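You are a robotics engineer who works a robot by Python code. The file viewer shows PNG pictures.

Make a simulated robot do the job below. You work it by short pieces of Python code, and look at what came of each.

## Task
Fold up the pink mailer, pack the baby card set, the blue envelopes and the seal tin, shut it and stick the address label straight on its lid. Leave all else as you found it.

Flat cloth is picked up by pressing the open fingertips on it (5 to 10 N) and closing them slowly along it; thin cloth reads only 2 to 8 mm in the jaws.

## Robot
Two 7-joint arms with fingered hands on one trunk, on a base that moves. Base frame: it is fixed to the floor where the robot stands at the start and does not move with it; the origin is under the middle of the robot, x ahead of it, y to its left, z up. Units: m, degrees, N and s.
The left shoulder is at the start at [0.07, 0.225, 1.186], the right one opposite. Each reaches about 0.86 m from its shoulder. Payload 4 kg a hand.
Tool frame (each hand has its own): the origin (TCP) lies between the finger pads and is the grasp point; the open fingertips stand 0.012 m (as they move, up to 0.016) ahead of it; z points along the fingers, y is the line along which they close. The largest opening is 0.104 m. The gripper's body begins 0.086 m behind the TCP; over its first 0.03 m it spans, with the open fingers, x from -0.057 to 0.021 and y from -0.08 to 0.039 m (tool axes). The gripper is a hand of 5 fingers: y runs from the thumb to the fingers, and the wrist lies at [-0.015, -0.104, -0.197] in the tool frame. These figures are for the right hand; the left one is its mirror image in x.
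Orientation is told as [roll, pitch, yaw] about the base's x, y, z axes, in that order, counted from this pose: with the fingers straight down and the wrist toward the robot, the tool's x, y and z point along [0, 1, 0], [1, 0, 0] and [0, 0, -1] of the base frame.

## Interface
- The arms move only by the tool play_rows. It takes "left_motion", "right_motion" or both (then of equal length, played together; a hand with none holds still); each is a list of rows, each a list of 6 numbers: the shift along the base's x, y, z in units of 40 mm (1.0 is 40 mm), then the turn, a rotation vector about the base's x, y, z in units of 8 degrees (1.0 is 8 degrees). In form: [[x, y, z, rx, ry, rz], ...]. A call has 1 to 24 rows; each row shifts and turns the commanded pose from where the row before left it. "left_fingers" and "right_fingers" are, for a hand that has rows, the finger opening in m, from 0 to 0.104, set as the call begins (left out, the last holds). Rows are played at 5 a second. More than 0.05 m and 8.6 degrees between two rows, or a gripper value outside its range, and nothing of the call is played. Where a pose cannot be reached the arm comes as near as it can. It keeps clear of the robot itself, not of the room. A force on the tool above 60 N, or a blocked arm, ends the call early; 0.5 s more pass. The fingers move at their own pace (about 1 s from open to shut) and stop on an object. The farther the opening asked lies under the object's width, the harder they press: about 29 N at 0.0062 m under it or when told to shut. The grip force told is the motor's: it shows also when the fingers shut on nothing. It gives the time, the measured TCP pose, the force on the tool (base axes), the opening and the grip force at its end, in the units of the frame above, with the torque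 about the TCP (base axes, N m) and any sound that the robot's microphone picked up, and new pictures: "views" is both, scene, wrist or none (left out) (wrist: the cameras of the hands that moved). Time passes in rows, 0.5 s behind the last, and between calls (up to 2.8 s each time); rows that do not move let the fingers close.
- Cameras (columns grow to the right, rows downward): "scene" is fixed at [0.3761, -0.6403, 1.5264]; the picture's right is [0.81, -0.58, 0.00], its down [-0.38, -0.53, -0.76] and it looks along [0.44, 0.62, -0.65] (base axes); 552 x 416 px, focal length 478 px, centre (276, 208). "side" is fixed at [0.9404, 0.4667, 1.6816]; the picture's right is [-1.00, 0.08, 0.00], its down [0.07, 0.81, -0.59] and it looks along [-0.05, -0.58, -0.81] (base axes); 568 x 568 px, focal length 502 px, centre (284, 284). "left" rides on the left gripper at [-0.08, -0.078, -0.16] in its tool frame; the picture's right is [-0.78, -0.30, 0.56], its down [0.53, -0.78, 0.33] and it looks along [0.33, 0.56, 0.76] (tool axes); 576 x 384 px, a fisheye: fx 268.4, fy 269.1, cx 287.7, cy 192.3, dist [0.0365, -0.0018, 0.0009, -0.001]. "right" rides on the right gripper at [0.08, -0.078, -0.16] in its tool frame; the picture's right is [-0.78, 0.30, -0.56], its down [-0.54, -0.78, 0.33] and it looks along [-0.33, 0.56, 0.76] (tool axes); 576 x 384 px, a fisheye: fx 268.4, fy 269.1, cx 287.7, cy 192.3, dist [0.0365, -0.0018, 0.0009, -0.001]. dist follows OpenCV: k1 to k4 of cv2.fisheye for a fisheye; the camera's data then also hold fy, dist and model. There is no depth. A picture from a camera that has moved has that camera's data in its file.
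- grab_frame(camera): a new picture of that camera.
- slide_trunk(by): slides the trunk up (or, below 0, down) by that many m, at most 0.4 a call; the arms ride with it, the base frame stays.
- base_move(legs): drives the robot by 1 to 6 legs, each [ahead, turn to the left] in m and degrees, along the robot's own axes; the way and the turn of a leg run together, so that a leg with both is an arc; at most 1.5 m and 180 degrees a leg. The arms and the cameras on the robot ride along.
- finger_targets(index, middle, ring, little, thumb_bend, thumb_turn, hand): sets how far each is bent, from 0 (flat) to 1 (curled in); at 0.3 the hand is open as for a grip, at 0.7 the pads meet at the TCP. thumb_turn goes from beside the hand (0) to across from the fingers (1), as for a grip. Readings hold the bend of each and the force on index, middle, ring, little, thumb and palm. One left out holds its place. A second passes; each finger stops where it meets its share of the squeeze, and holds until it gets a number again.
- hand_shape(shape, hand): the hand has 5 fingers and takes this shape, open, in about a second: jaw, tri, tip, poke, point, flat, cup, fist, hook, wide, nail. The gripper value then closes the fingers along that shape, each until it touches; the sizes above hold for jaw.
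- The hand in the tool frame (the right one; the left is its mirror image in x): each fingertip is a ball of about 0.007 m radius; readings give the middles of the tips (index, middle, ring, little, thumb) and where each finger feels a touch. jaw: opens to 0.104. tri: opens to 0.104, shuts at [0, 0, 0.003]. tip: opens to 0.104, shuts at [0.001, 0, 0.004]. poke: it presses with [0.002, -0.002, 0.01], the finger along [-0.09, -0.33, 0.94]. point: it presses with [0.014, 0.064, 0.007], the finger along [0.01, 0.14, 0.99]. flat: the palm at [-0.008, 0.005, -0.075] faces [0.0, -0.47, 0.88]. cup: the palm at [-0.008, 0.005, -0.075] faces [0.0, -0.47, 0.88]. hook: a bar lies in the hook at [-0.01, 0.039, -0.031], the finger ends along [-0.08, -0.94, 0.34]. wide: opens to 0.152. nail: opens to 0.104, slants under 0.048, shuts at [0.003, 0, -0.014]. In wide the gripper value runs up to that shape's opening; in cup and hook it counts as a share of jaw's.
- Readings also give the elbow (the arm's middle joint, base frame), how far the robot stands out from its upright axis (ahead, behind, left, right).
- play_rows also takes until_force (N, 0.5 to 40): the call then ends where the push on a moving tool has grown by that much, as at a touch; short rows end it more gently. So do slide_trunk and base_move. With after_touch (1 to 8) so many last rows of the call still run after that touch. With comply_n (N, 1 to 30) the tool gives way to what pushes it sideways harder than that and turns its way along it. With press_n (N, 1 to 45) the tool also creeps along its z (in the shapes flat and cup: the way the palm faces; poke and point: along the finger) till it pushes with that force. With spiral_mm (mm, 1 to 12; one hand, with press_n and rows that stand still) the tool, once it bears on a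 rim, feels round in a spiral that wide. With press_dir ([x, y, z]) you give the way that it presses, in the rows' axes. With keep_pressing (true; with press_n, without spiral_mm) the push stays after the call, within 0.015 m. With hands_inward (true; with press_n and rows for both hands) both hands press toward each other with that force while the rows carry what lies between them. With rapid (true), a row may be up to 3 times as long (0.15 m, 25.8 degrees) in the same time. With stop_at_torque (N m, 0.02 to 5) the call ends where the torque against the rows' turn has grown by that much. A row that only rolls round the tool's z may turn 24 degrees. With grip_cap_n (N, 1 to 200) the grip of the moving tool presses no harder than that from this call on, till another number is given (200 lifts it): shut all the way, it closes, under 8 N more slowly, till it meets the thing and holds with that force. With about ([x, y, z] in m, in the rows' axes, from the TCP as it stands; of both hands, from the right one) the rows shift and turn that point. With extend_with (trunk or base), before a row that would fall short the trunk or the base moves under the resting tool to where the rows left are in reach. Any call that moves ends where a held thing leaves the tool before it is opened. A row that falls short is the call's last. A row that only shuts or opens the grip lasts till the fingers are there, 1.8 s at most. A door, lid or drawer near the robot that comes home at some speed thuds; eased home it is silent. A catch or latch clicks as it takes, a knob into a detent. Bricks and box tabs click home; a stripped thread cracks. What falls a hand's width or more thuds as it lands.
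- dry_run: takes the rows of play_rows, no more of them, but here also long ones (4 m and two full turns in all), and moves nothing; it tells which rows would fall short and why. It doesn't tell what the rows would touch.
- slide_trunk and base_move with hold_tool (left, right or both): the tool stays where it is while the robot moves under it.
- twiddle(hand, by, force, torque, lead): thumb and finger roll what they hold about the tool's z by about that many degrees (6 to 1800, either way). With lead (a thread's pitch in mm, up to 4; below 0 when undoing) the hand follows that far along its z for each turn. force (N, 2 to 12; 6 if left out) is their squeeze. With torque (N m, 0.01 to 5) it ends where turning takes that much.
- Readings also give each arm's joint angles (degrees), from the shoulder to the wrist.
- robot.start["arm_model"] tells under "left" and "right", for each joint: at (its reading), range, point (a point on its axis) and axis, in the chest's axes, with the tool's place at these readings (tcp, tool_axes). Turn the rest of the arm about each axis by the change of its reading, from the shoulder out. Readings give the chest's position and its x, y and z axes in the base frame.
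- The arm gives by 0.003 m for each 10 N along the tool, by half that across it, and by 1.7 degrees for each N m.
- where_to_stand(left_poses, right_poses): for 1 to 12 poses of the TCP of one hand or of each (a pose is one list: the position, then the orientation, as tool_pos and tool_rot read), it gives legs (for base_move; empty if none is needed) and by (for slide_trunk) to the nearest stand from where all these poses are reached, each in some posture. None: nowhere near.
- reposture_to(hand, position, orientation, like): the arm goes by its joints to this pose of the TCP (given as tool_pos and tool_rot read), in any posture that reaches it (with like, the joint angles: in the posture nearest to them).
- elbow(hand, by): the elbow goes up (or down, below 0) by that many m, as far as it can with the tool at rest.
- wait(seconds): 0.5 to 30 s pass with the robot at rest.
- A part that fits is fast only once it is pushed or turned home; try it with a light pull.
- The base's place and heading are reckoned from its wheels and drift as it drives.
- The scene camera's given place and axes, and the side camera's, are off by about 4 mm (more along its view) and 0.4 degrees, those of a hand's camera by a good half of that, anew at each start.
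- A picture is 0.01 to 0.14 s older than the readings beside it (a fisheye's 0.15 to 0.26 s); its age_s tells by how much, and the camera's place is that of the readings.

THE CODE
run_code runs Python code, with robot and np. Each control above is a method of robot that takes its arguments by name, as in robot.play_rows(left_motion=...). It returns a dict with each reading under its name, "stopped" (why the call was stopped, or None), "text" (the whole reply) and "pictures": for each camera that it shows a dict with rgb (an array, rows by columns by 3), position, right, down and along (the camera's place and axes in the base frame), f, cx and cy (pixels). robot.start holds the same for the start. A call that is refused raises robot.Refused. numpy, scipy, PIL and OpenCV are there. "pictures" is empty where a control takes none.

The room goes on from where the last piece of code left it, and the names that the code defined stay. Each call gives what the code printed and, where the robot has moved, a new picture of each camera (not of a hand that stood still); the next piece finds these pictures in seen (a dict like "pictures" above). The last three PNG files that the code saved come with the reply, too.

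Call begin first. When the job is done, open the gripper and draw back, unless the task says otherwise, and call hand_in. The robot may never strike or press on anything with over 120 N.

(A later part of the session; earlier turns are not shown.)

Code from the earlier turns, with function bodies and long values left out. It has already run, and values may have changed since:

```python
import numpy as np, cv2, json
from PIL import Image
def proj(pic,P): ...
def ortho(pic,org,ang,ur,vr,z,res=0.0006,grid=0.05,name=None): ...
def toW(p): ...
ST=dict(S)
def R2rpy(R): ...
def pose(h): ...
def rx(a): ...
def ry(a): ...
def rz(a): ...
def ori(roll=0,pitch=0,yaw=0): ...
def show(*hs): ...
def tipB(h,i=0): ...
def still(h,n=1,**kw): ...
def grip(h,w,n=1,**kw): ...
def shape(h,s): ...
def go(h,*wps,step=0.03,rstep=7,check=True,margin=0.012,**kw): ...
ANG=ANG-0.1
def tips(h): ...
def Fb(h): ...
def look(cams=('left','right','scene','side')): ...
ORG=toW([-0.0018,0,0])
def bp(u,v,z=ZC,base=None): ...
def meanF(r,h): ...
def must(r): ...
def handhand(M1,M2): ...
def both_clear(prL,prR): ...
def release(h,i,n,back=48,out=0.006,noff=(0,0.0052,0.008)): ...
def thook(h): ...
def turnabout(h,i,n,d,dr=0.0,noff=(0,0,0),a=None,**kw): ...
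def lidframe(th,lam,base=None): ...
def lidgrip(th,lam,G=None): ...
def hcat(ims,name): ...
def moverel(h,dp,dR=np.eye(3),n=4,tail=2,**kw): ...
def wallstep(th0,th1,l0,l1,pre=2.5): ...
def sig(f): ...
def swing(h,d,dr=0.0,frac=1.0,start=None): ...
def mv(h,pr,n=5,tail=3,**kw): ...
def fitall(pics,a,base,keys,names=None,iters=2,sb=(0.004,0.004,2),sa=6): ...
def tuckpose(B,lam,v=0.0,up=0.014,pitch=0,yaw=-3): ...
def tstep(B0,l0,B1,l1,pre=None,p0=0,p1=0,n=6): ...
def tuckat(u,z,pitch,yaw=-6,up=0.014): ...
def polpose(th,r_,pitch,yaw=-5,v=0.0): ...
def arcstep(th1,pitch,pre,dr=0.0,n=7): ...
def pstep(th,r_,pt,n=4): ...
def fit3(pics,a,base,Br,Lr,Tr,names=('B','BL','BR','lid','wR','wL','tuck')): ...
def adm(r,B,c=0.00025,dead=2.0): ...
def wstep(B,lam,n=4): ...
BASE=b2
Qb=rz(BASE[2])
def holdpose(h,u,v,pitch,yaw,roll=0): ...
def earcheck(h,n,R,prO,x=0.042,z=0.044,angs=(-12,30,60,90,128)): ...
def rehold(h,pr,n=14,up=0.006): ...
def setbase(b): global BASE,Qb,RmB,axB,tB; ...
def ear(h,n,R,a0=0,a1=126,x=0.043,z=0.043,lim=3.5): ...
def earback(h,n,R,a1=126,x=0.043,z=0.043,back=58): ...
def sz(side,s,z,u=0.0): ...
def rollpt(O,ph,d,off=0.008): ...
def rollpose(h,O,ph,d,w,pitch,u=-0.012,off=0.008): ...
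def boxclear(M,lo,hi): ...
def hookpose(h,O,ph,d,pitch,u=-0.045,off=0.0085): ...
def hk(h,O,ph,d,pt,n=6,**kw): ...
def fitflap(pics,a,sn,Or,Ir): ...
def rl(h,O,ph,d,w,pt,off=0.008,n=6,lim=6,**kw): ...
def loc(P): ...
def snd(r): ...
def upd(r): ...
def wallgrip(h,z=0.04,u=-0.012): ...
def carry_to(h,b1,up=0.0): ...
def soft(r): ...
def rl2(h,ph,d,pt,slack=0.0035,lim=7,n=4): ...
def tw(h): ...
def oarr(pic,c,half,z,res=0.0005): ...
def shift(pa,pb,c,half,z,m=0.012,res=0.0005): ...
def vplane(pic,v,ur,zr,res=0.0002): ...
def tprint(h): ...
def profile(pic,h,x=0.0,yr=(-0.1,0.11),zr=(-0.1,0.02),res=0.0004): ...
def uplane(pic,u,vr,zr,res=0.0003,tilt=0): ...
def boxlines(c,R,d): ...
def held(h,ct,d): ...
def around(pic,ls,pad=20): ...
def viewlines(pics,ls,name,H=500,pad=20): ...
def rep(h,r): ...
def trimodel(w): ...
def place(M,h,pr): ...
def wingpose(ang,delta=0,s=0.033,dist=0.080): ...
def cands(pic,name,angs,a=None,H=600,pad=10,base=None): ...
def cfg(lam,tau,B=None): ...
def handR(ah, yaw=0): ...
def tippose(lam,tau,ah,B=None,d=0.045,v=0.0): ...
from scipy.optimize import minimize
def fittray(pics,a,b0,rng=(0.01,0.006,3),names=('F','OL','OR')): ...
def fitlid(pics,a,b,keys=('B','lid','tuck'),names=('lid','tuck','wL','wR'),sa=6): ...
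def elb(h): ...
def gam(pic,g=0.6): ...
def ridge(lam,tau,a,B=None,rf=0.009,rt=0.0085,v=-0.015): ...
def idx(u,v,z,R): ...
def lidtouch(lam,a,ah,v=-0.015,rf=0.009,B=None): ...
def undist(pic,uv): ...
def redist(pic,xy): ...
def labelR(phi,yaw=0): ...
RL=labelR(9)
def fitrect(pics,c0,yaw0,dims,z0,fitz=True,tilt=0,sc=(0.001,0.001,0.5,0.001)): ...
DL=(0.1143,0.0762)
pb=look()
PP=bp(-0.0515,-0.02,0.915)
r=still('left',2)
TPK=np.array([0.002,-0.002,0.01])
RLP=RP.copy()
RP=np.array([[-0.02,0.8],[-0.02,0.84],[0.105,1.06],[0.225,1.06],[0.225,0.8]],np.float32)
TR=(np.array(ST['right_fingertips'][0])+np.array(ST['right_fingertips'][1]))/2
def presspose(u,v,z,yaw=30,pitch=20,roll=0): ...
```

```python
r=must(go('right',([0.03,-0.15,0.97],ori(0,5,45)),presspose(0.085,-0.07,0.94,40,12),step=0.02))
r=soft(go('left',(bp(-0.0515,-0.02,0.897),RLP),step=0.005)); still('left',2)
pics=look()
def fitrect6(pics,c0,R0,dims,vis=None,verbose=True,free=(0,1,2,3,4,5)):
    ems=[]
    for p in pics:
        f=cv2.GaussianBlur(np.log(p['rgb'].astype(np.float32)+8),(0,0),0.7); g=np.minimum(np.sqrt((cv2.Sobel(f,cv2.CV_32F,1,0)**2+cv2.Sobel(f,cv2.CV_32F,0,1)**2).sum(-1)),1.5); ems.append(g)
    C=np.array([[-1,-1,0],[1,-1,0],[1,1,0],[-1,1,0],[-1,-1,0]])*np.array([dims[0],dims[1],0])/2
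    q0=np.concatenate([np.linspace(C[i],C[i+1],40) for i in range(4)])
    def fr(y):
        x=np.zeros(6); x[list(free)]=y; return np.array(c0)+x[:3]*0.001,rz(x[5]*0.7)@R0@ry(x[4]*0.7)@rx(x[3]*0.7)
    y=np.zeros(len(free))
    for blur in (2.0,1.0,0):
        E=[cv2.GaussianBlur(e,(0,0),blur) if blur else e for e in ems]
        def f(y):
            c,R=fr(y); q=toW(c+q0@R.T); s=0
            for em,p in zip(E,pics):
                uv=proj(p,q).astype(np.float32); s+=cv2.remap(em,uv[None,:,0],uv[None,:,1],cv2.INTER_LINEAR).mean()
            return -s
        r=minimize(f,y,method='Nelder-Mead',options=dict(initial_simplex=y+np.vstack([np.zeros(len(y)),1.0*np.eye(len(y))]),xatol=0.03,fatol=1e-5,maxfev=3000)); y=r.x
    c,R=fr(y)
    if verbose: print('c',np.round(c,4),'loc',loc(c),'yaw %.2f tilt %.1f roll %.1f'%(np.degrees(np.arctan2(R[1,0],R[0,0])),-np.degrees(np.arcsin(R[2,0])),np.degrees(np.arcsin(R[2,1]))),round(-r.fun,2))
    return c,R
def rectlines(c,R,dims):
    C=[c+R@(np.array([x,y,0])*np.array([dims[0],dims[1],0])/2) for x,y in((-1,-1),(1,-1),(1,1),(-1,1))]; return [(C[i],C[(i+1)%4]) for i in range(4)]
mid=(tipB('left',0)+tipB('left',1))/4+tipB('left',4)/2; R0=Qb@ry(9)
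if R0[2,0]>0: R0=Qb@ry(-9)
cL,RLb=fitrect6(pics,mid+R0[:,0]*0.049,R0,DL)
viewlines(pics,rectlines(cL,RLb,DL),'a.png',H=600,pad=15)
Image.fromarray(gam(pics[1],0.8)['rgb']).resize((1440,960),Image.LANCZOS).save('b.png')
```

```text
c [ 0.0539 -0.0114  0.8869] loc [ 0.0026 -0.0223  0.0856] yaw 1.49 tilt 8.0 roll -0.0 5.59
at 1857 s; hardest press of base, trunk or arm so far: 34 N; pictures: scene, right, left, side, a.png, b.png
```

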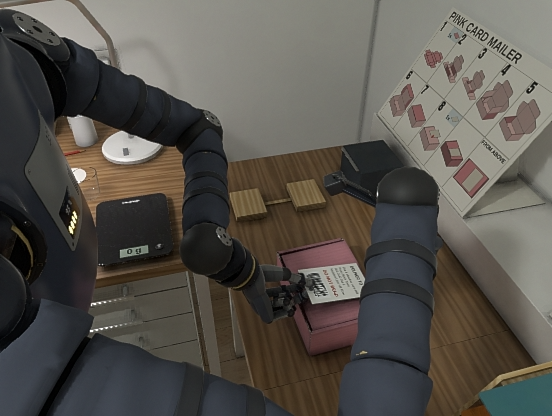

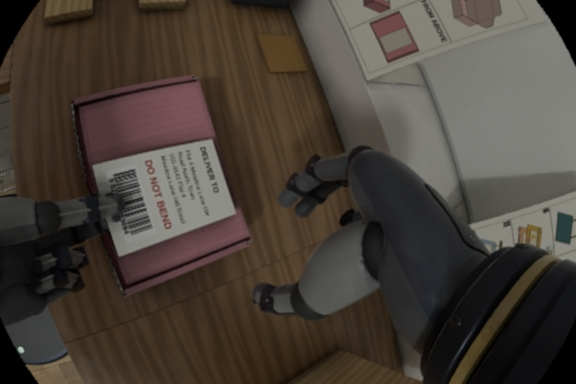

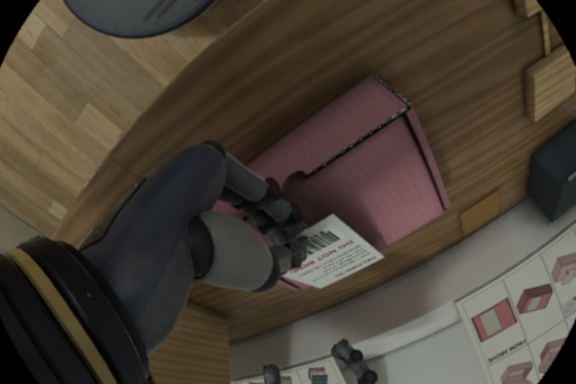

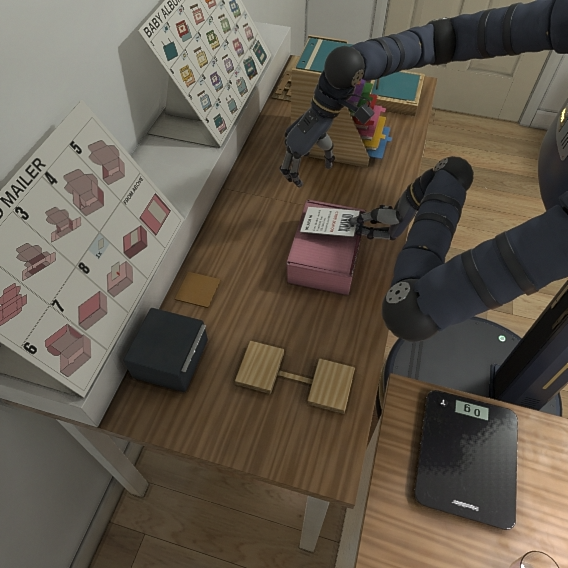

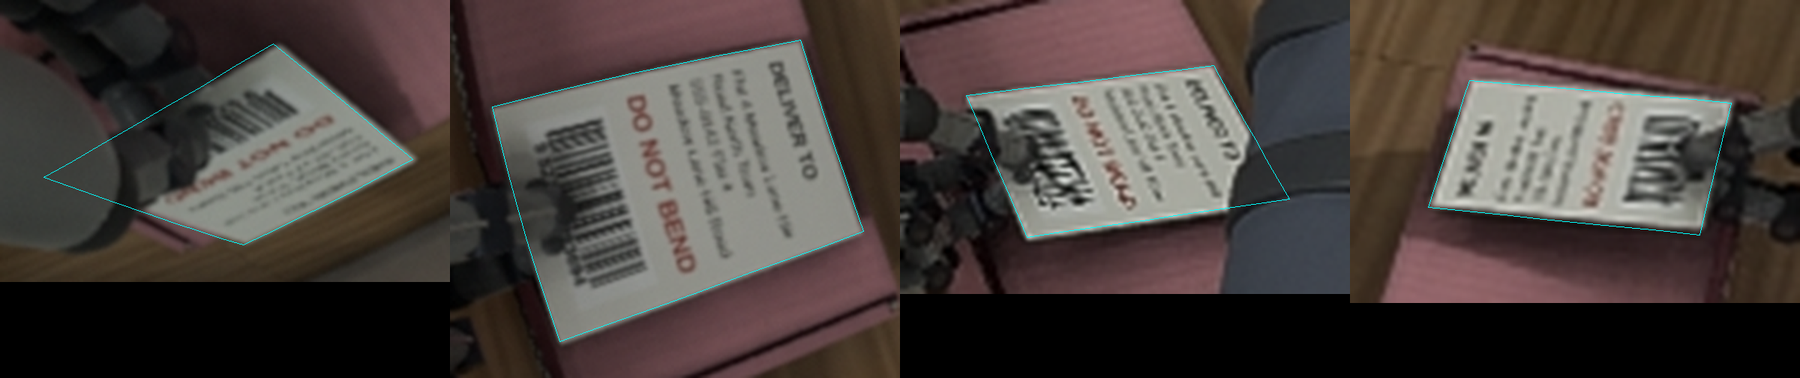

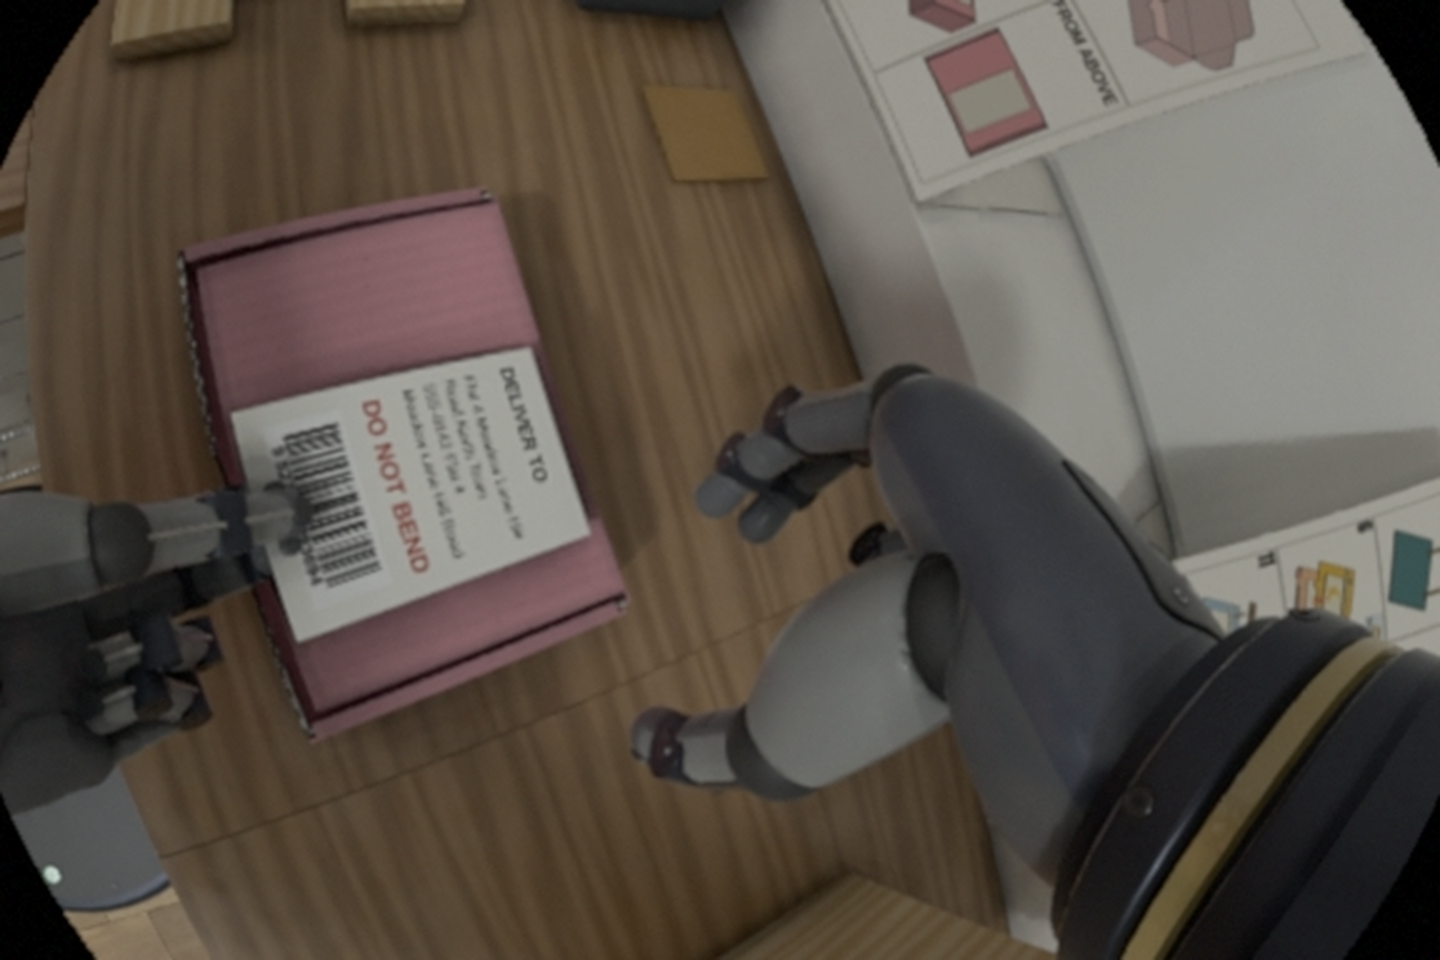

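```python
P=look(); show()
ims=[ortho(p,ORG,ANG,(-0.06,0.16),(-0.12,0.14),0.864,res=0.0005) for p in (P[1],P[3])]
hcat(ims,'a.png')
Image.fromarray(P[1]['rgb']).resize((1152,768),Image.BICUBIC).save('b.png')
Image.fromarray(P[0]['rgb']).resize((1152,768),Image.BICUBIC).save('c.png')
```

```text
left p [ 0.0017 -0.0123  0.8958] rpy [   0.1   74.7 -177.5] F [-0.1  0.1  0.2] w 0.0001 ff [3.4, 2.9, 0.1, 0.1, 6.1, 0.0] q [ 48  21 -94 119   9 -99 -84]
right p [ 0.1116 -0.0784  0.9539] rpy [-0.1 12.  41.9] F [0.5 0.1 0.3] w 0.0601 ff [0.0, 0.0, 0.1, 0.0, 0.0, 0.0] q [ 60  23 -64  94  54 -79  19]
at 1858 s; hardest press of base, trunk or arm so far: 34 N; pictures: scene, side, a.png, b.png, c.png
```

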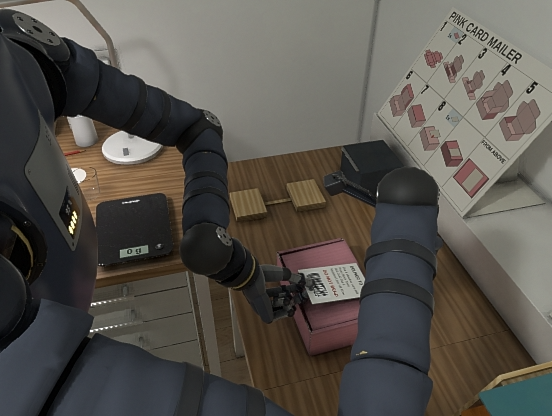

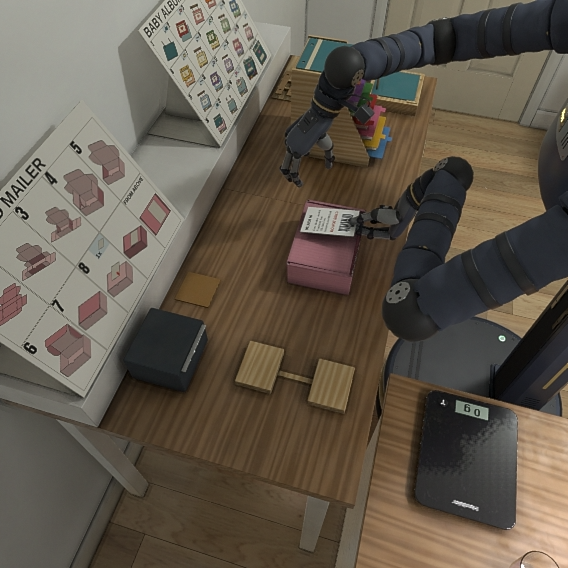

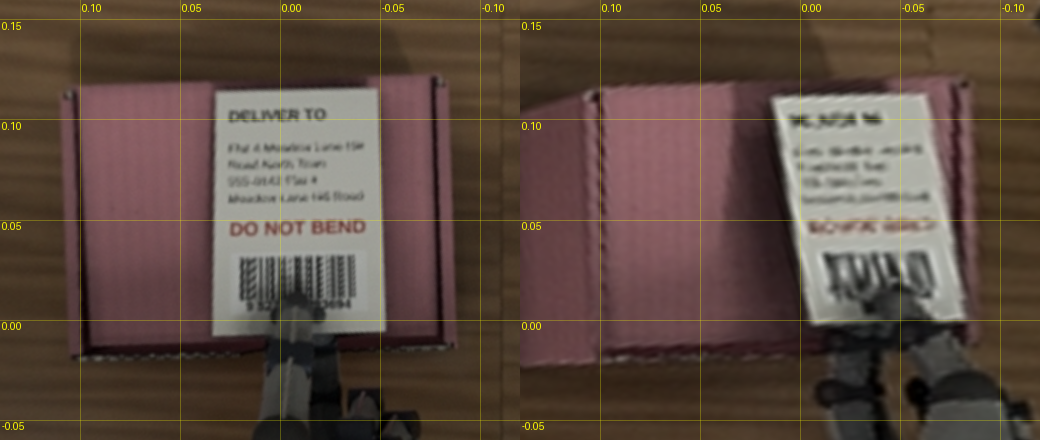

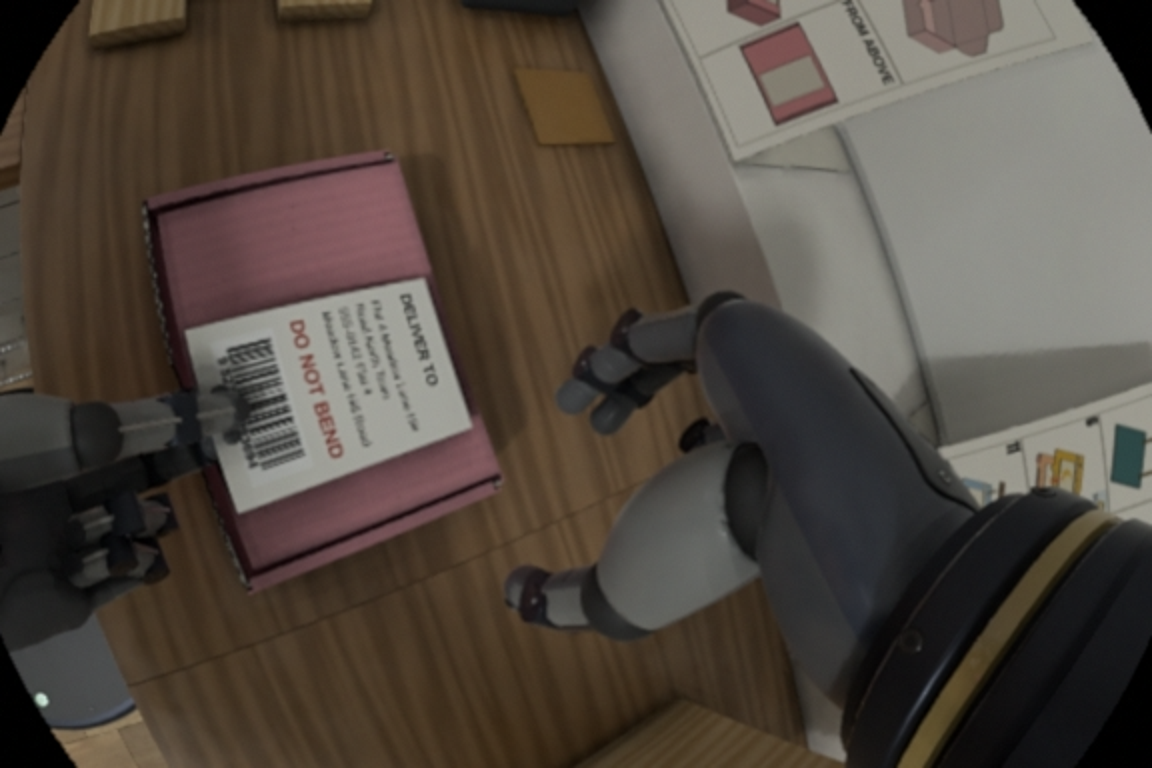

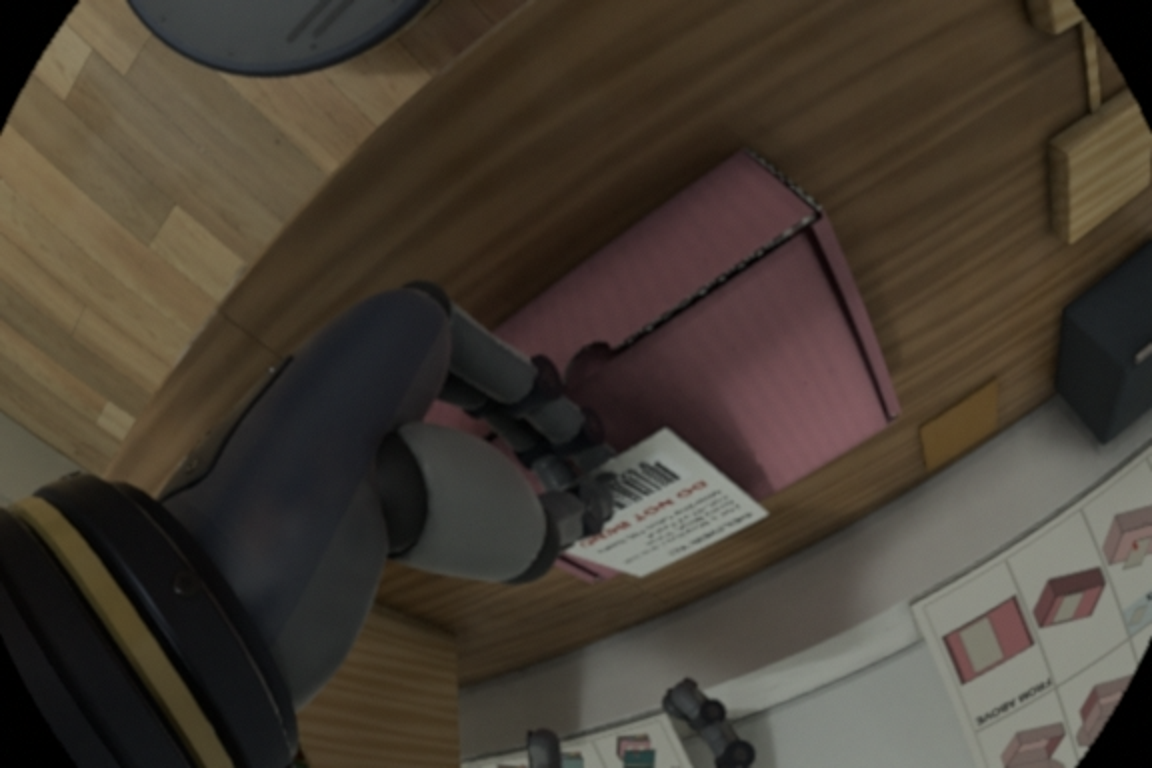

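```python
for dims,zz in (((0.133,0.193),0.8645),((0.131,0.191),0.8645),((0.126,0.176),0.8645)):
    cB_,RB_=fitrect6([P[1]],bp(0,0,zz),rz(BASE[2]),dims,free=(0,1,5))
cL,RLb=fitrect6([P[1],P[0],P[3]],cL,RLb,DL)
cL2,RL2=fitrect6([P[1]],cL,RLb,DL)
im=ortho(P[1],toW(bp(0,0,0.8645))[:2],ANG+BASE[2],(-0.09,0.09),(-0.12,0.12),0.8645,res=0.00025,grid=0.02); im.save('a.png')
Image.fromarray(P[1]['rgb'][0:90,340:470]).resize((1040,720),Image.BICUBIC).save('b.png')
```

```text
c [0.0521 0.011  0.8645] loc [0.0017 0.0001 0.0632] yaw 1.78 tilt -0.0 roll 0.0 1.25
c [0.0547 0.0108 0.8645] loc [ 0.0042 -0.0002  0.0632] yaw 2.10 tilt -0.0 roll 0.0 1.14
c [0.0533 0.0112 0.8645] loc [0.0028 0.0003 0.0632] yaw 1.10 tilt -0.0 roll 0.0 1.32
c [ 0.054  -0.0113  0.8869] loc [ 0.0027 -0.0223  0.0856] yaw 1.55 tilt 7.9 roll -0.1 4.22
c [ 0.0528 -0.0124  0.8877] loc [ 0.0014 -0.0234  0.0864] yaw 2.04 tilt 7.9 roll 1.6 1.48
at 1858 s; hardest press of base, trunk or arm so far: 34 N; pictures: a.png, b.png
```

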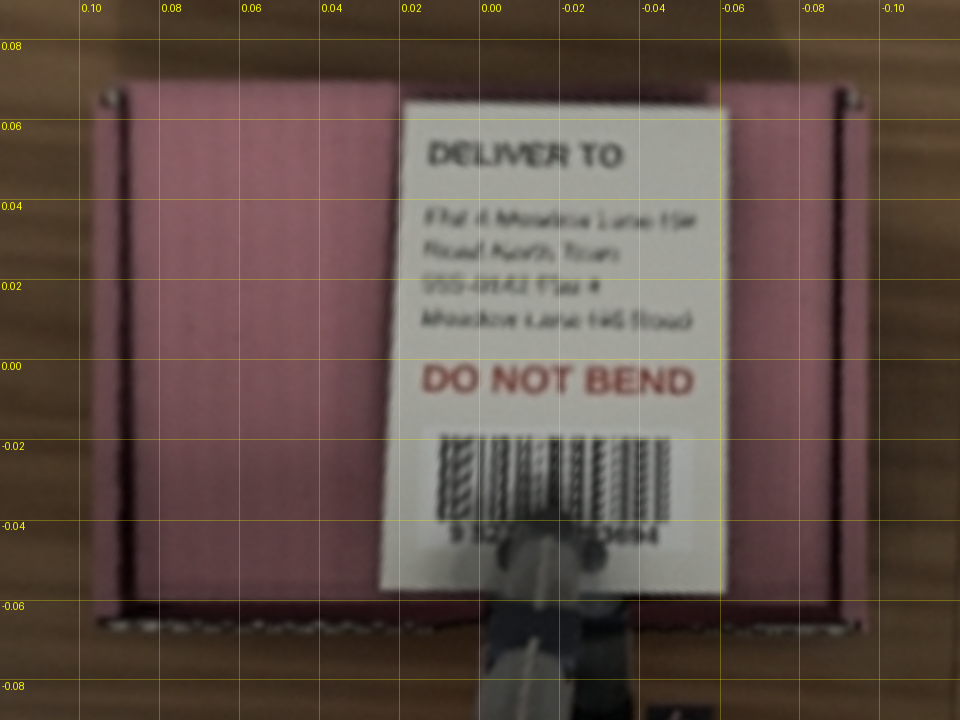

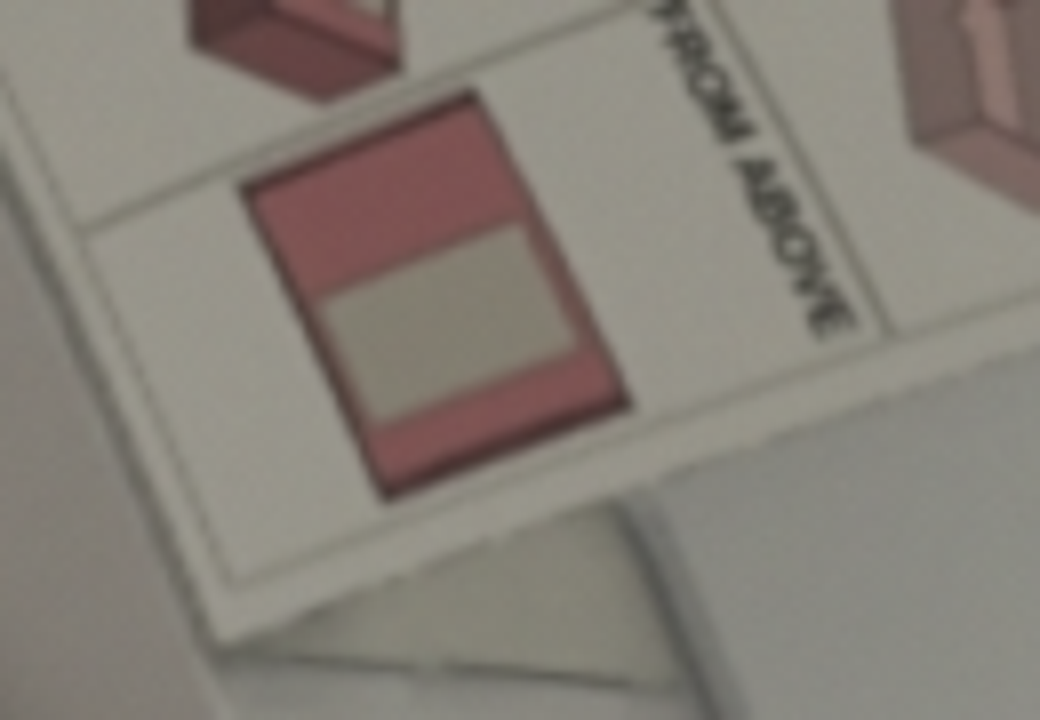

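```python
setbase((0.0510,0.0109,1.85))
pL,RL=pose('left')
relp=RL.T@(cL-pL); relR=RL.T@RLb
def label_to(ufar,v,zfar,tilt,yaw):
    Rl=rz(yaw)@ry(tilt); c=bp(ufar,v,zfar)-Rl@np.array([DL[0]/2,0,0])
    Rh=Rl@relR.T; return (c-Rh@relp,Rh)
t=label_to(0.0595,-0.020,0.870,11.0,1.85)
print(np.round(t[0],4),R2rpy(t[1]), loc(t[0]))
r=mv('left',t,n=6,tail=3,until_force=3); print(r['stopped']); rep('left',r); tprint('left')
P=look()
pL,RL=pose('left'); cL,RLb=fitrect6([P[1],P[0],P[3]],pL+RL@relp,RL@relR,DL)
print('far',loc(cL+RLb@np.array([DL[0]/2,0,0])),'near',loc(cL-RLb@np.array([DL[0]/2,0,0])))
viewlines(P,rectlines(cL,RLb,DL),'a.png',H=450,pad=30)
```

```text
[ 0.0033 -0.0103  0.8926] [  -0.52980087   71.61127666 -177.8251978 ] [-0.0484 -0.0196  0.0913]
None
[ 0.0022 -0.0108  0.8921] F [-0.1  0.1  0.2] M [-0.02  0.01 -0.04] [3.2, 2.9, 0.0, 0.1, 6.1, 0.0]
ff [3.2, 2.9, 0.0, 0.1, 6.1, 0.0] w 0.0001 tips [[-0.0002, -0.0159, 0.9015], [-0.0029, -0.0168, 0.8836], [0.0622, -0.0047, 0.857], [-0.0001, -0.0049, 0.8913]]
touch [[0.0004, -0.0096, 0.9003], [-0.0019, -0.0113, 0.8833], None, [-0.0009, -0.0099, 0.8921]]
c [ 0.0536 -0.0094  0.8815] loc [ 0.002  -0.0204  0.0802] yaw 1.60 tilt 11.1 roll 0.7 4.17
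far [ 0.0581 -0.0206  0.0692] near [-0.0541 -0.0201  0.0913]
at 1860 s; hardest press of base, trunk or arm so far: 34 N; pictures: scene, side, a.png
```

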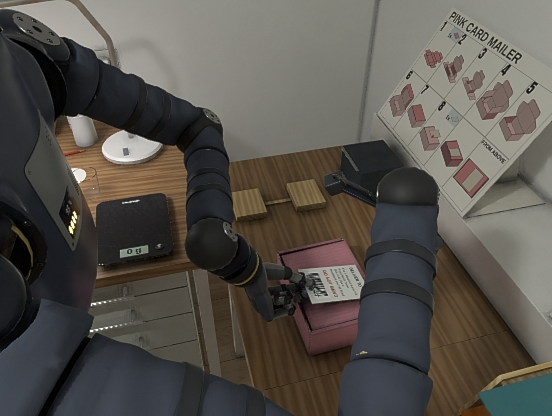

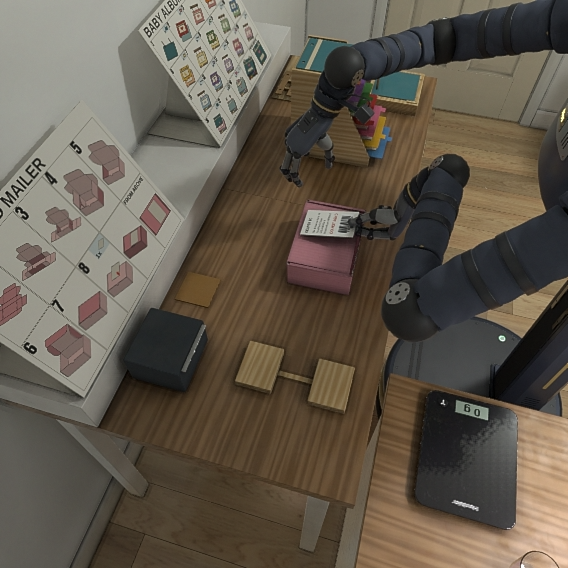

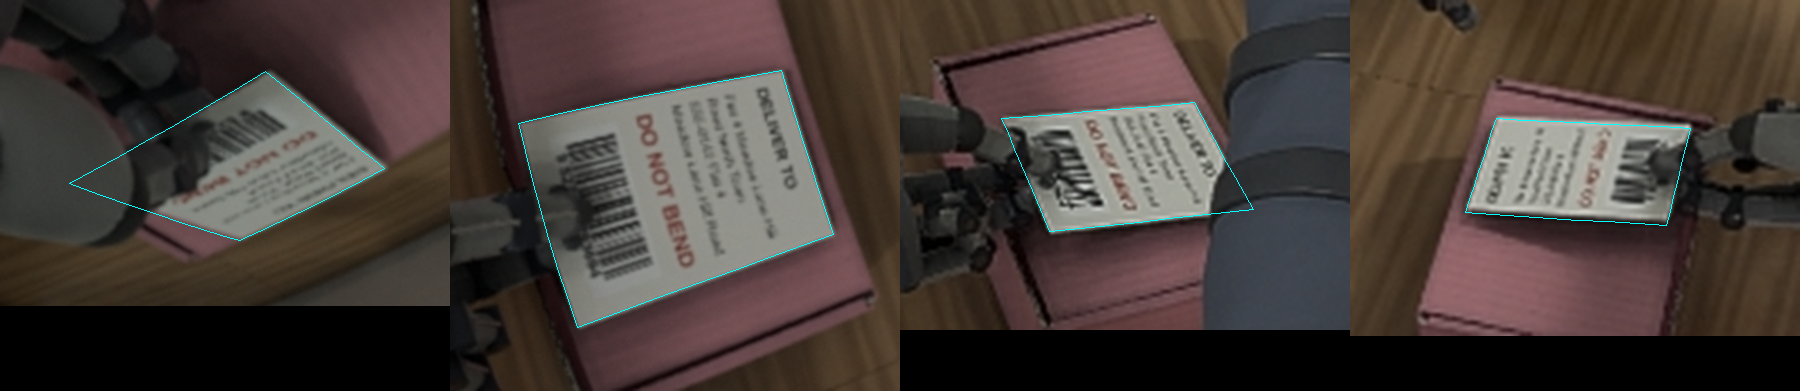

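```python
print(ST['left_fingertips']); print(pose('left')); print(r['text'])
print(tipB('left',0),tipB('left',1),tipB('left',2),tipB('left',4))
```

```text
[[-0.0087, 0.0052, 0.0041], [0.0094, 0.0054, 0.0039], [0.0249, -0.004, -0.0651], [0.0371, -0.0055, -0.0711], [0.0009, -0.0061, 0.0018]]
(array([ 0.00206606, -0.01087668,  0.8921    ]), array([[-0.15820098,  0.05258626, -0.98600565],
       [-0.03814761, -0.99816083, -0.04711389],
       [-0.98666976,  0.0301603 ,  0.15991606]]))
clock: 1859.8
left_tool_pos: [0.7269, -0.2467, 0.8921]
left_tool_rot: [-0.9, 71.8, 159.6]
left_wrist_force: [0.2, 0.1, 0.1]
left_mean force: [-0.02, 0.14, 0.15]
left_moment: [-0.01, 0.02, -0.04]
left_gripper_width: 0.0001
left_grip_force: 8.2
left_shape: tri
left_bend: [0.71, 0.71, 1.0, 1.0, 0.7, 1.0]
left_finger forces: [3.2, 2.9, 0.0, 0.1, 6.1, 0.0]
left_fingertips: [[-0.0087, 0.0052, 0.0041], [0.0094, 0.0054, 0.0039], [0.0249, -0.004, -0.0651], [0.0371, -0.0055, -0.0711], [0.0009, -0.0061, 0.0018]]
left_touch: [[-0.0079, -0.0011, 0.003], [0.0093, 0.0, 0.0026], -, -, [0.0005, -0.0011, 0.003]]
left_joint angles: [48.2, 21.1, -92.0, 119.2, 12.7, -98.9, -84.9]
left_elbow: [0.7134, 0.0695, 1.0467]
right_tool_pos: [0.8033, -0.3502, 0.9539]
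right_tool_rot: [-0.1, 12.0, 20.0]
right_wrist_force: [0.4, -0.4, 0.6]
right_mean force: [-0.29, 0.05, -0.07]
right_moment: [0.01, -0.03, 0.02]
right_gripper_width: 0.0601
right_grip_force: 0.1
right_shape: tri
right_bend: [0.47, 0.47, 0.95, 0.96, 0.47, 1.0]
right_finger forces: [0.0, 0.0, 0.1, 0.0, 0.0, 0.1]
right_fingertips: [[0.0089, 0.0379, 0.0039], [-0.0093, 0.0374, 0.0037], [-0.0254, -0.0066, -0.0547], [-0.0371, -0.0078, -0.0618], [-0.0002, -0.0382, 0.003]]
right_joint angles: [59.7, 23.4, -64.1, 93.6, 54.4, -79.4, 18.8]
right_elbow: [0.5029, -0.5637, 1.1052]
left joints allow a turn about the tool's z of: [80.0, -110.0]
trunk travel left (down, up): [-0.754, 0.186]
robot x, y, heading: [0.3105, -0.1185, -21.5]
stands out: [0.614, 0.27, 0.382, 0.415]
chest position: [0.3095, -0.1219, 1.2561]
chest axes: [[0.9305, -0.3663, -0.0002], [0.3663, 0.9305, 0.0], [0.0002, -0.0001, 1.0]]
hardest press of base, trunk or arm so far: 34 N
[-0.00032676 -0.0159284   0.90149652] [-0.00298248 -0.01680908  0.88361184] [ 0.06210548 -0.0047668   0.85700075] [-0.0001719  -0.00490704  0.89131587]
at 1860 s; hardest press of base, trunk or arm so far: 34 N; pictures: none, as the robot has not moved
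```

```python
R0=np.array([[0,1,0],[1,0,0],[0,0,-1.]])
show(); tprint('left'); tprint('right')
print(np.round(pose('left')[1],3)); print(TR)
pL,RL=pose('left'); relp=RL.T@(cL-pL); relR=RL.T@RLb; print(relp)
print(presspose(0.085,-0.07,0.94,40,12)[0])
```

```text
left p [ 0.0021 -0.0109  0.8921] rpy [  -0.9   71.8 -178.5] F [-0.8  0.3  0.8] w 0.0001 ff [3.2, 2.9, 0.1, 0.0, 6.2, 0.0] q [ 48  21 -92 119  13 -99 -85]
right p [ 0.1116 -0.0784  0.9539] rpy [-0.1 12.  41.9] F [ 0.4 -0.  -0.3] w 0.0601 ff [0.0, 0.1, 0.0, 0.0, 0.0, 0.0] q [ 60  23 -64  94  54 -79  19]
ff [3.2, 2.9, 0.1, 0.0, 6.2, 0.0] w 0.0001 tips [[0.004, -0.0021, 0.8859], [0.0045, -0.0202, 0.8857], [-0.0574, -0.0384, 0.9161], [0.0057, -0.0117, 0.8973]]
touch [[0.0049, -0.0028, 0.8917], [0.0061, -0.0196, 0.8913], None, [0.0048, -0.0113, 0.892]]
ff [0.0, 0.1, 0.0, 0.0, 0.0, 0.0] w 0.0601 tips [[0.1327, -0.0475, 0.9422], [0.1445, -0.0614, 0.9425], [0.1322, -0.0939, 1.0088], [0.0835, -0.1039, 0.9589]]
touch [[0.1228, -0.0508, 0.9459], None, None, None]
[[ 0.041 -0.312  0.949]
 [-0.999 -0.008  0.041]
 [-0.005 -0.95  -0.312]]
[-0.0002   0.03765  0.0038 ]
[ 0.00067669 -0.00608406  0.05231035]
[ 0.11123818 -0.08021388  0.95154484]
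at 1860 s; hardest press of base, trunk or arm so far: 34 N; pictures: none, as the robot has not moved
```

```python
tg=label_to(0.0595,-0.020,0.8660,11.2,1.85)
# add the known tracking lag: shift commanded by same relative amount
r=mv('left',tg,n=6,tail=3,until_force=1.5); print(r['stopped']); rep('left',r); tprint('left')
P=look()
pL,RL=pose('left'); cL,RLb=fitrect6([P[1],P[0],P[3]],pL+RL@relp,RL@relR,DL)
print('far',loc(cL+RLb@np.array([DL[0]/2,0,0])),'near',loc(cL-RLb@np.array([DL[0]/2,0,0])))
viewlines(P,rectlines(cL,RLb,DL),'a.png',H=450,pad=30)
ortho(P[1],toW(bp(0,0,0.8645))[:2],ANG+BASE[2],(-0.09,0.09),(-0.12,0.12),0.8660,res=0.00025,grid=0.02).save('b.png')
```

```text
STOPPED: stopped in row 5 (left hand): the force on the tool changed by as much as was asked; the commanded pose now lies on the row's line, as far along as the tool got
stopped in row 5 (left hand): the force on the tool changed by as much as was asked; the commanded pose now lies on the row's line, as far along as the tool got
[ 0.0022 -0.0098  0.8916] F [-0.6 -0.6  0.8] M [-0.   -0.02  0.01] [3.1, 4.3, 0.0, 0.0, 6.6, 0.0]
ff [3.1, 4.3, 0.0, 0.0, 6.6, 0.0] w 0.0001 tips [[0.0038, -0.0019, 0.8861], [0.0046, -0.0191, 0.8853], [-0.0572, -0.0375, 0.9158], [0.0064, -0.0105, 0.8976]]
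touch [[0.0047, -0.0021, 0.8922], [0.0055, -0.0184, 0.8913], None, [0.0055, -0.0107, 0.8911]]
c [ 0.0538 -0.0098  0.8803] loc [ 0.0021 -0.0208  0.079 ] yaw 1.82 tilt 11.2 roll -1.0 4.22
far [ 0.0582 -0.0208  0.0679] near [-0.054  -0.0208  0.09  ]
at 1862 s; hardest press of base, trunk or arm so far: 34 N; pictures: scene, side, a.png, b.png
```

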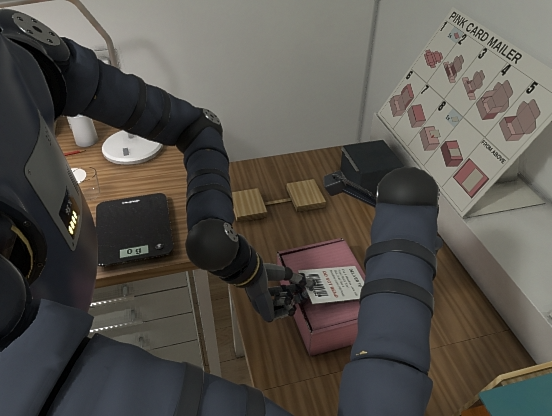

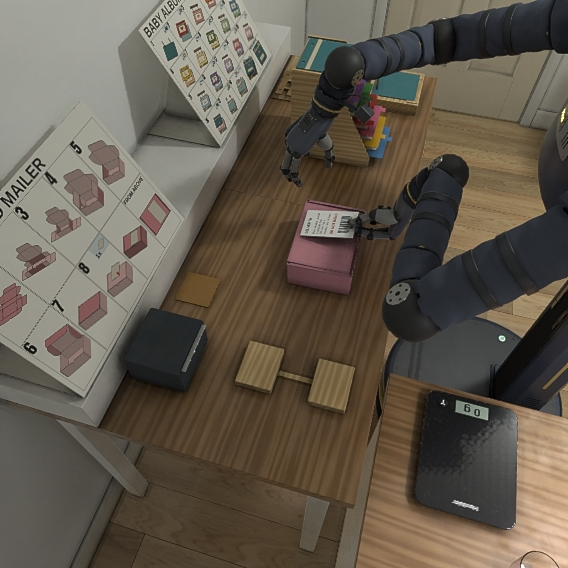

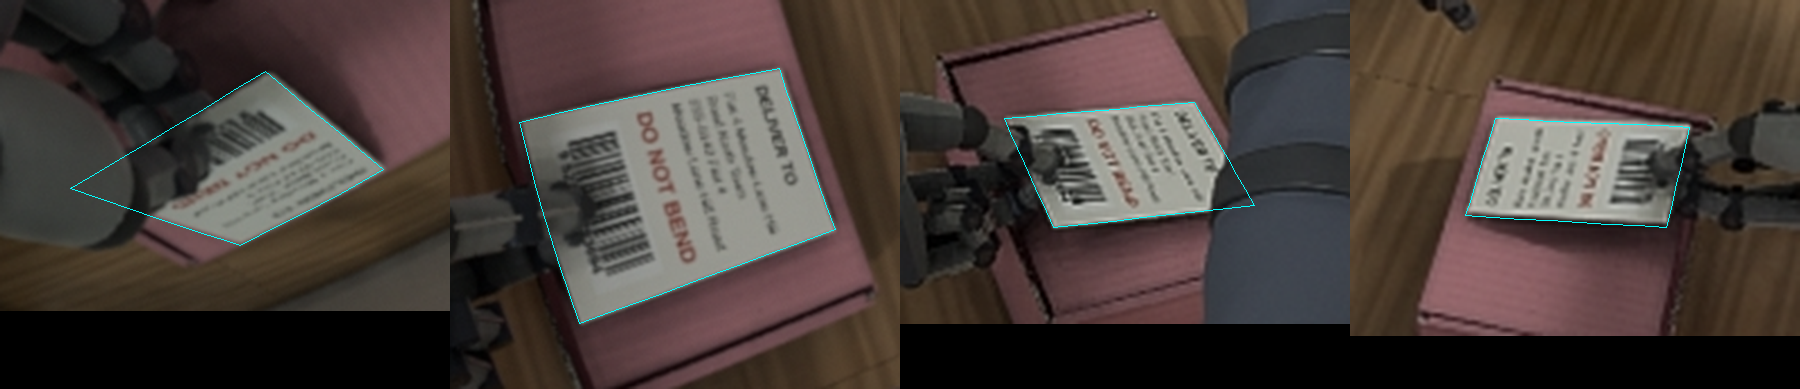

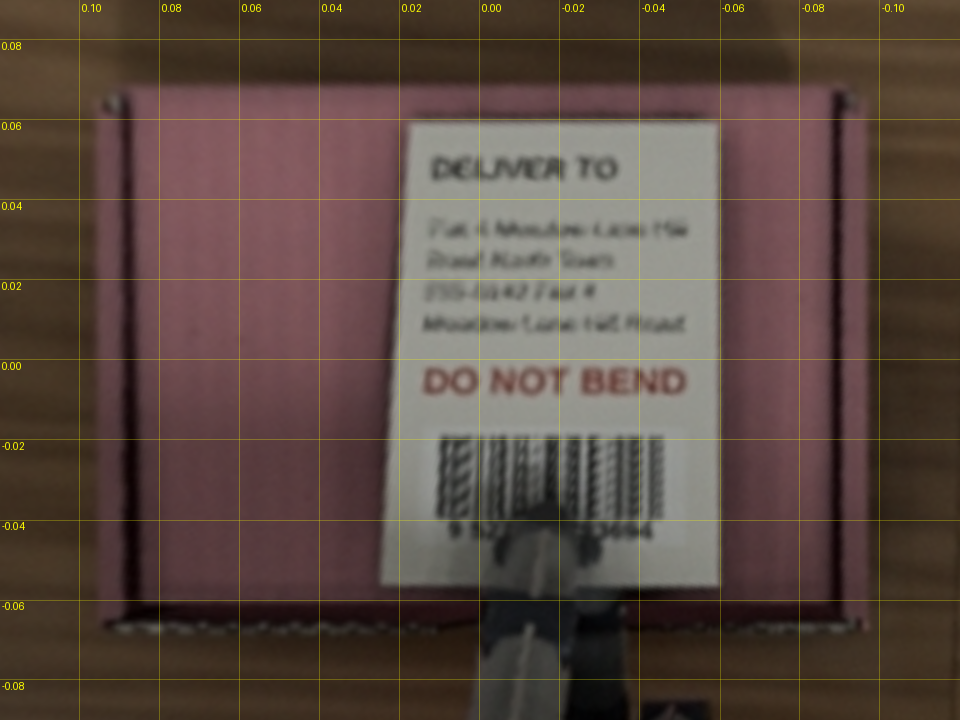

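```python
dR=rz(1.85)@ry(2.2)@rx(0.3)@rz(-1.85)
r=moverel('left',[0.0008,0.0004,0.0003],dR,n=5,tail=3,until_force=2); rep('left',r); tprint('left')
P=look()
pL,RL=pose('left'); cL,RLb=fitrect6([P[1],P[0],P[3]],pL+RL@relp,RL@relR,DL)
print('far',loc(cL+RLb@np.array([DL[0]/2,0,0])),'near',loc(cL-RLb@np.array([DL[0]/2,0,0])))
viewlines(P,rectlines(cL,RLb,DL),'a.png',H=450,pad=30)
ortho(P[1],toW(bp(0,0,0.8645))[:2],ANG+BASE[2],(-0.09,0.09),(-0.12,0.12),0.8660,res=0.00025,grid=0.02).save('b.png')
```

```text
[ 0.0026 -0.0107  0.892 ] F [-0.3  0.  -0.2] M [ 0.02 -0.02 -0.02] [3.5, 2.9, 0.1, 0.0, 6.4, 0.0]
ff [3.5, 2.9, 0.1, 0.0, 6.4, 0.0] w 0.0001 tips [[0.0041, -0.0022, 0.8859], [0.005, -0.0189, 0.8853], [-0.0558, -0.0384, 0.9183], [0.0085, -0.0106, 0.8962]]
touch [[0.0053, -0.0025, 0.891], [0.0058, -0.02, 0.8903], None, [0.0055, -0.0108, 0.892]]
c [ 0.0547 -0.0075  0.8795] loc [ 0.0031 -0.0186  0.0782] yaw 3.70 tilt 13.1 roll 1.4 4.21
far [ 0.0588 -0.0168  0.0653] near [-0.0525 -0.0204  0.0912]
at 1865 s; hardest press of base, trunk or arm so far: 34 N; pictures: scene, side, a.png, b.png
```

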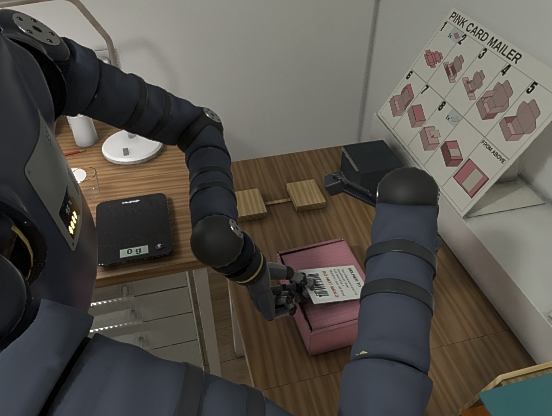

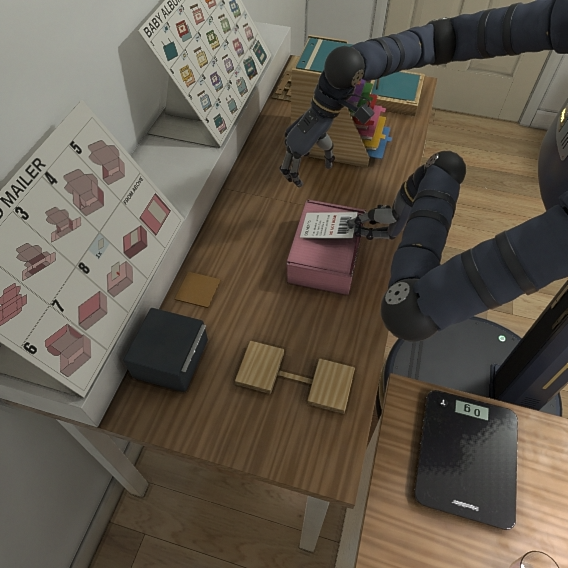

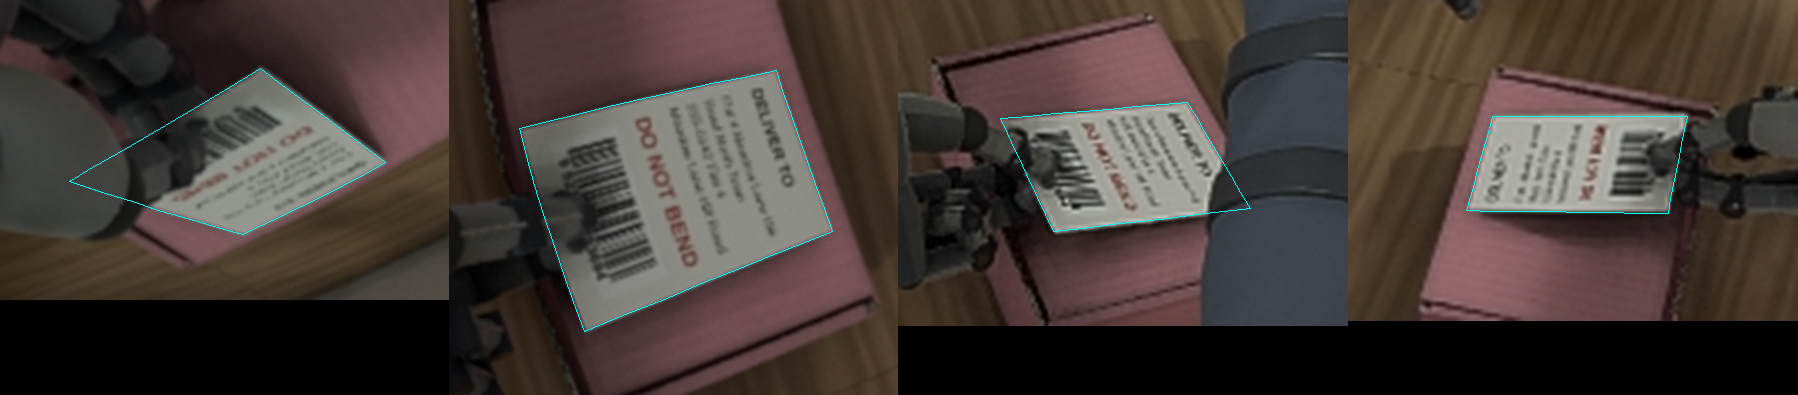

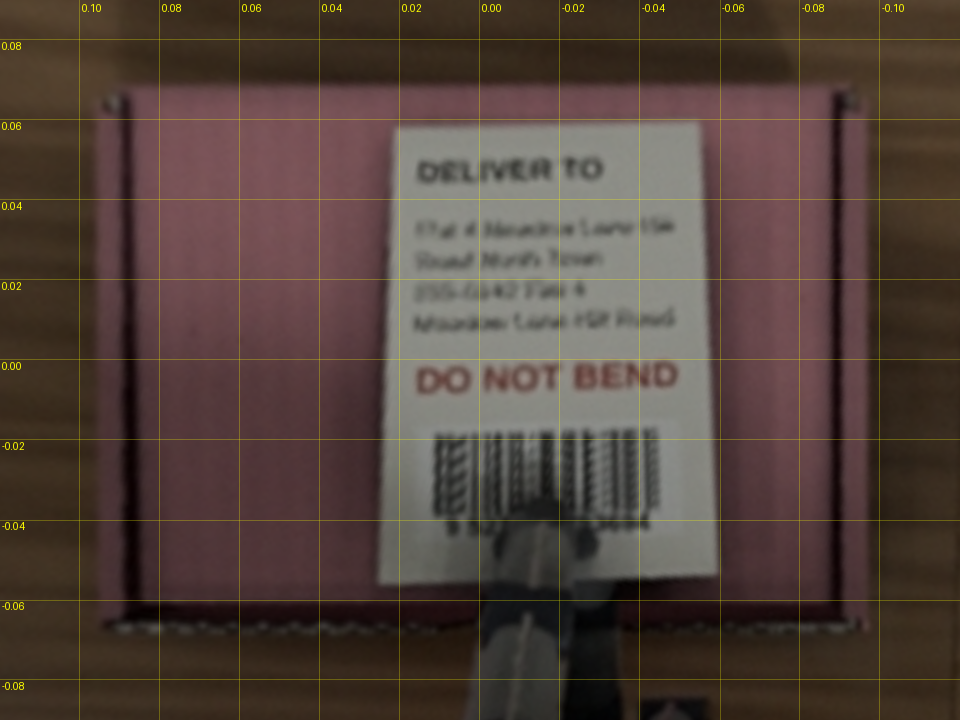

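```python
show('left'); pL,RL=pose('left'); Rp=RL@relR
print('pred yaw %.2f tilt %.1f roll %.1f'%(np.degrees(np.arctan2(Rp[1,0],Rp[0,0])),-np.degrees(np.arcsin(Rp[2,0])),np.degrees(np.arcsin(Rp[2,1]))))
print(r['text'][:200])
print([ (j['range']) for j in robot.start['arm_model']['left']['joints']] if 'joints' in robot.start['arm_model']['left'] else robot.start['arm_model']['left'].keys())
```

```text
left p [ 0.0026 -0.0108  0.892 ] rpy [  -0.3   69.7 -177.7] F [-0.3 -0.   0.7] w 0.0001 ff [3.3, 3.2, 0.0, 0.1, 6.6, 0.1] q [ 48  21 -90 119  16 -99 -86]
pred yaw 1.79 tilt 13.2 roll 0.5
clock: 1864.2
left_tool_pos: [0.7274, -0.2467, 0.892]
left_tool_rot: [-0.4, 69.7, 160.4]
left_wrist_force: [-0.4, -0.5, -0.4]
left_mean force: [-0.23, 0.13, -0.19]
left_moment: [0.01, -0.03, -0.02]
le
dict_keys(['at', 'range', 'point', 'axis', 'slides', 'tcp', 'tool_axes'])
at 1865 s; hardest press of base, trunk or arm so far: 34 N; pictures: none, as the robot has not moved
```

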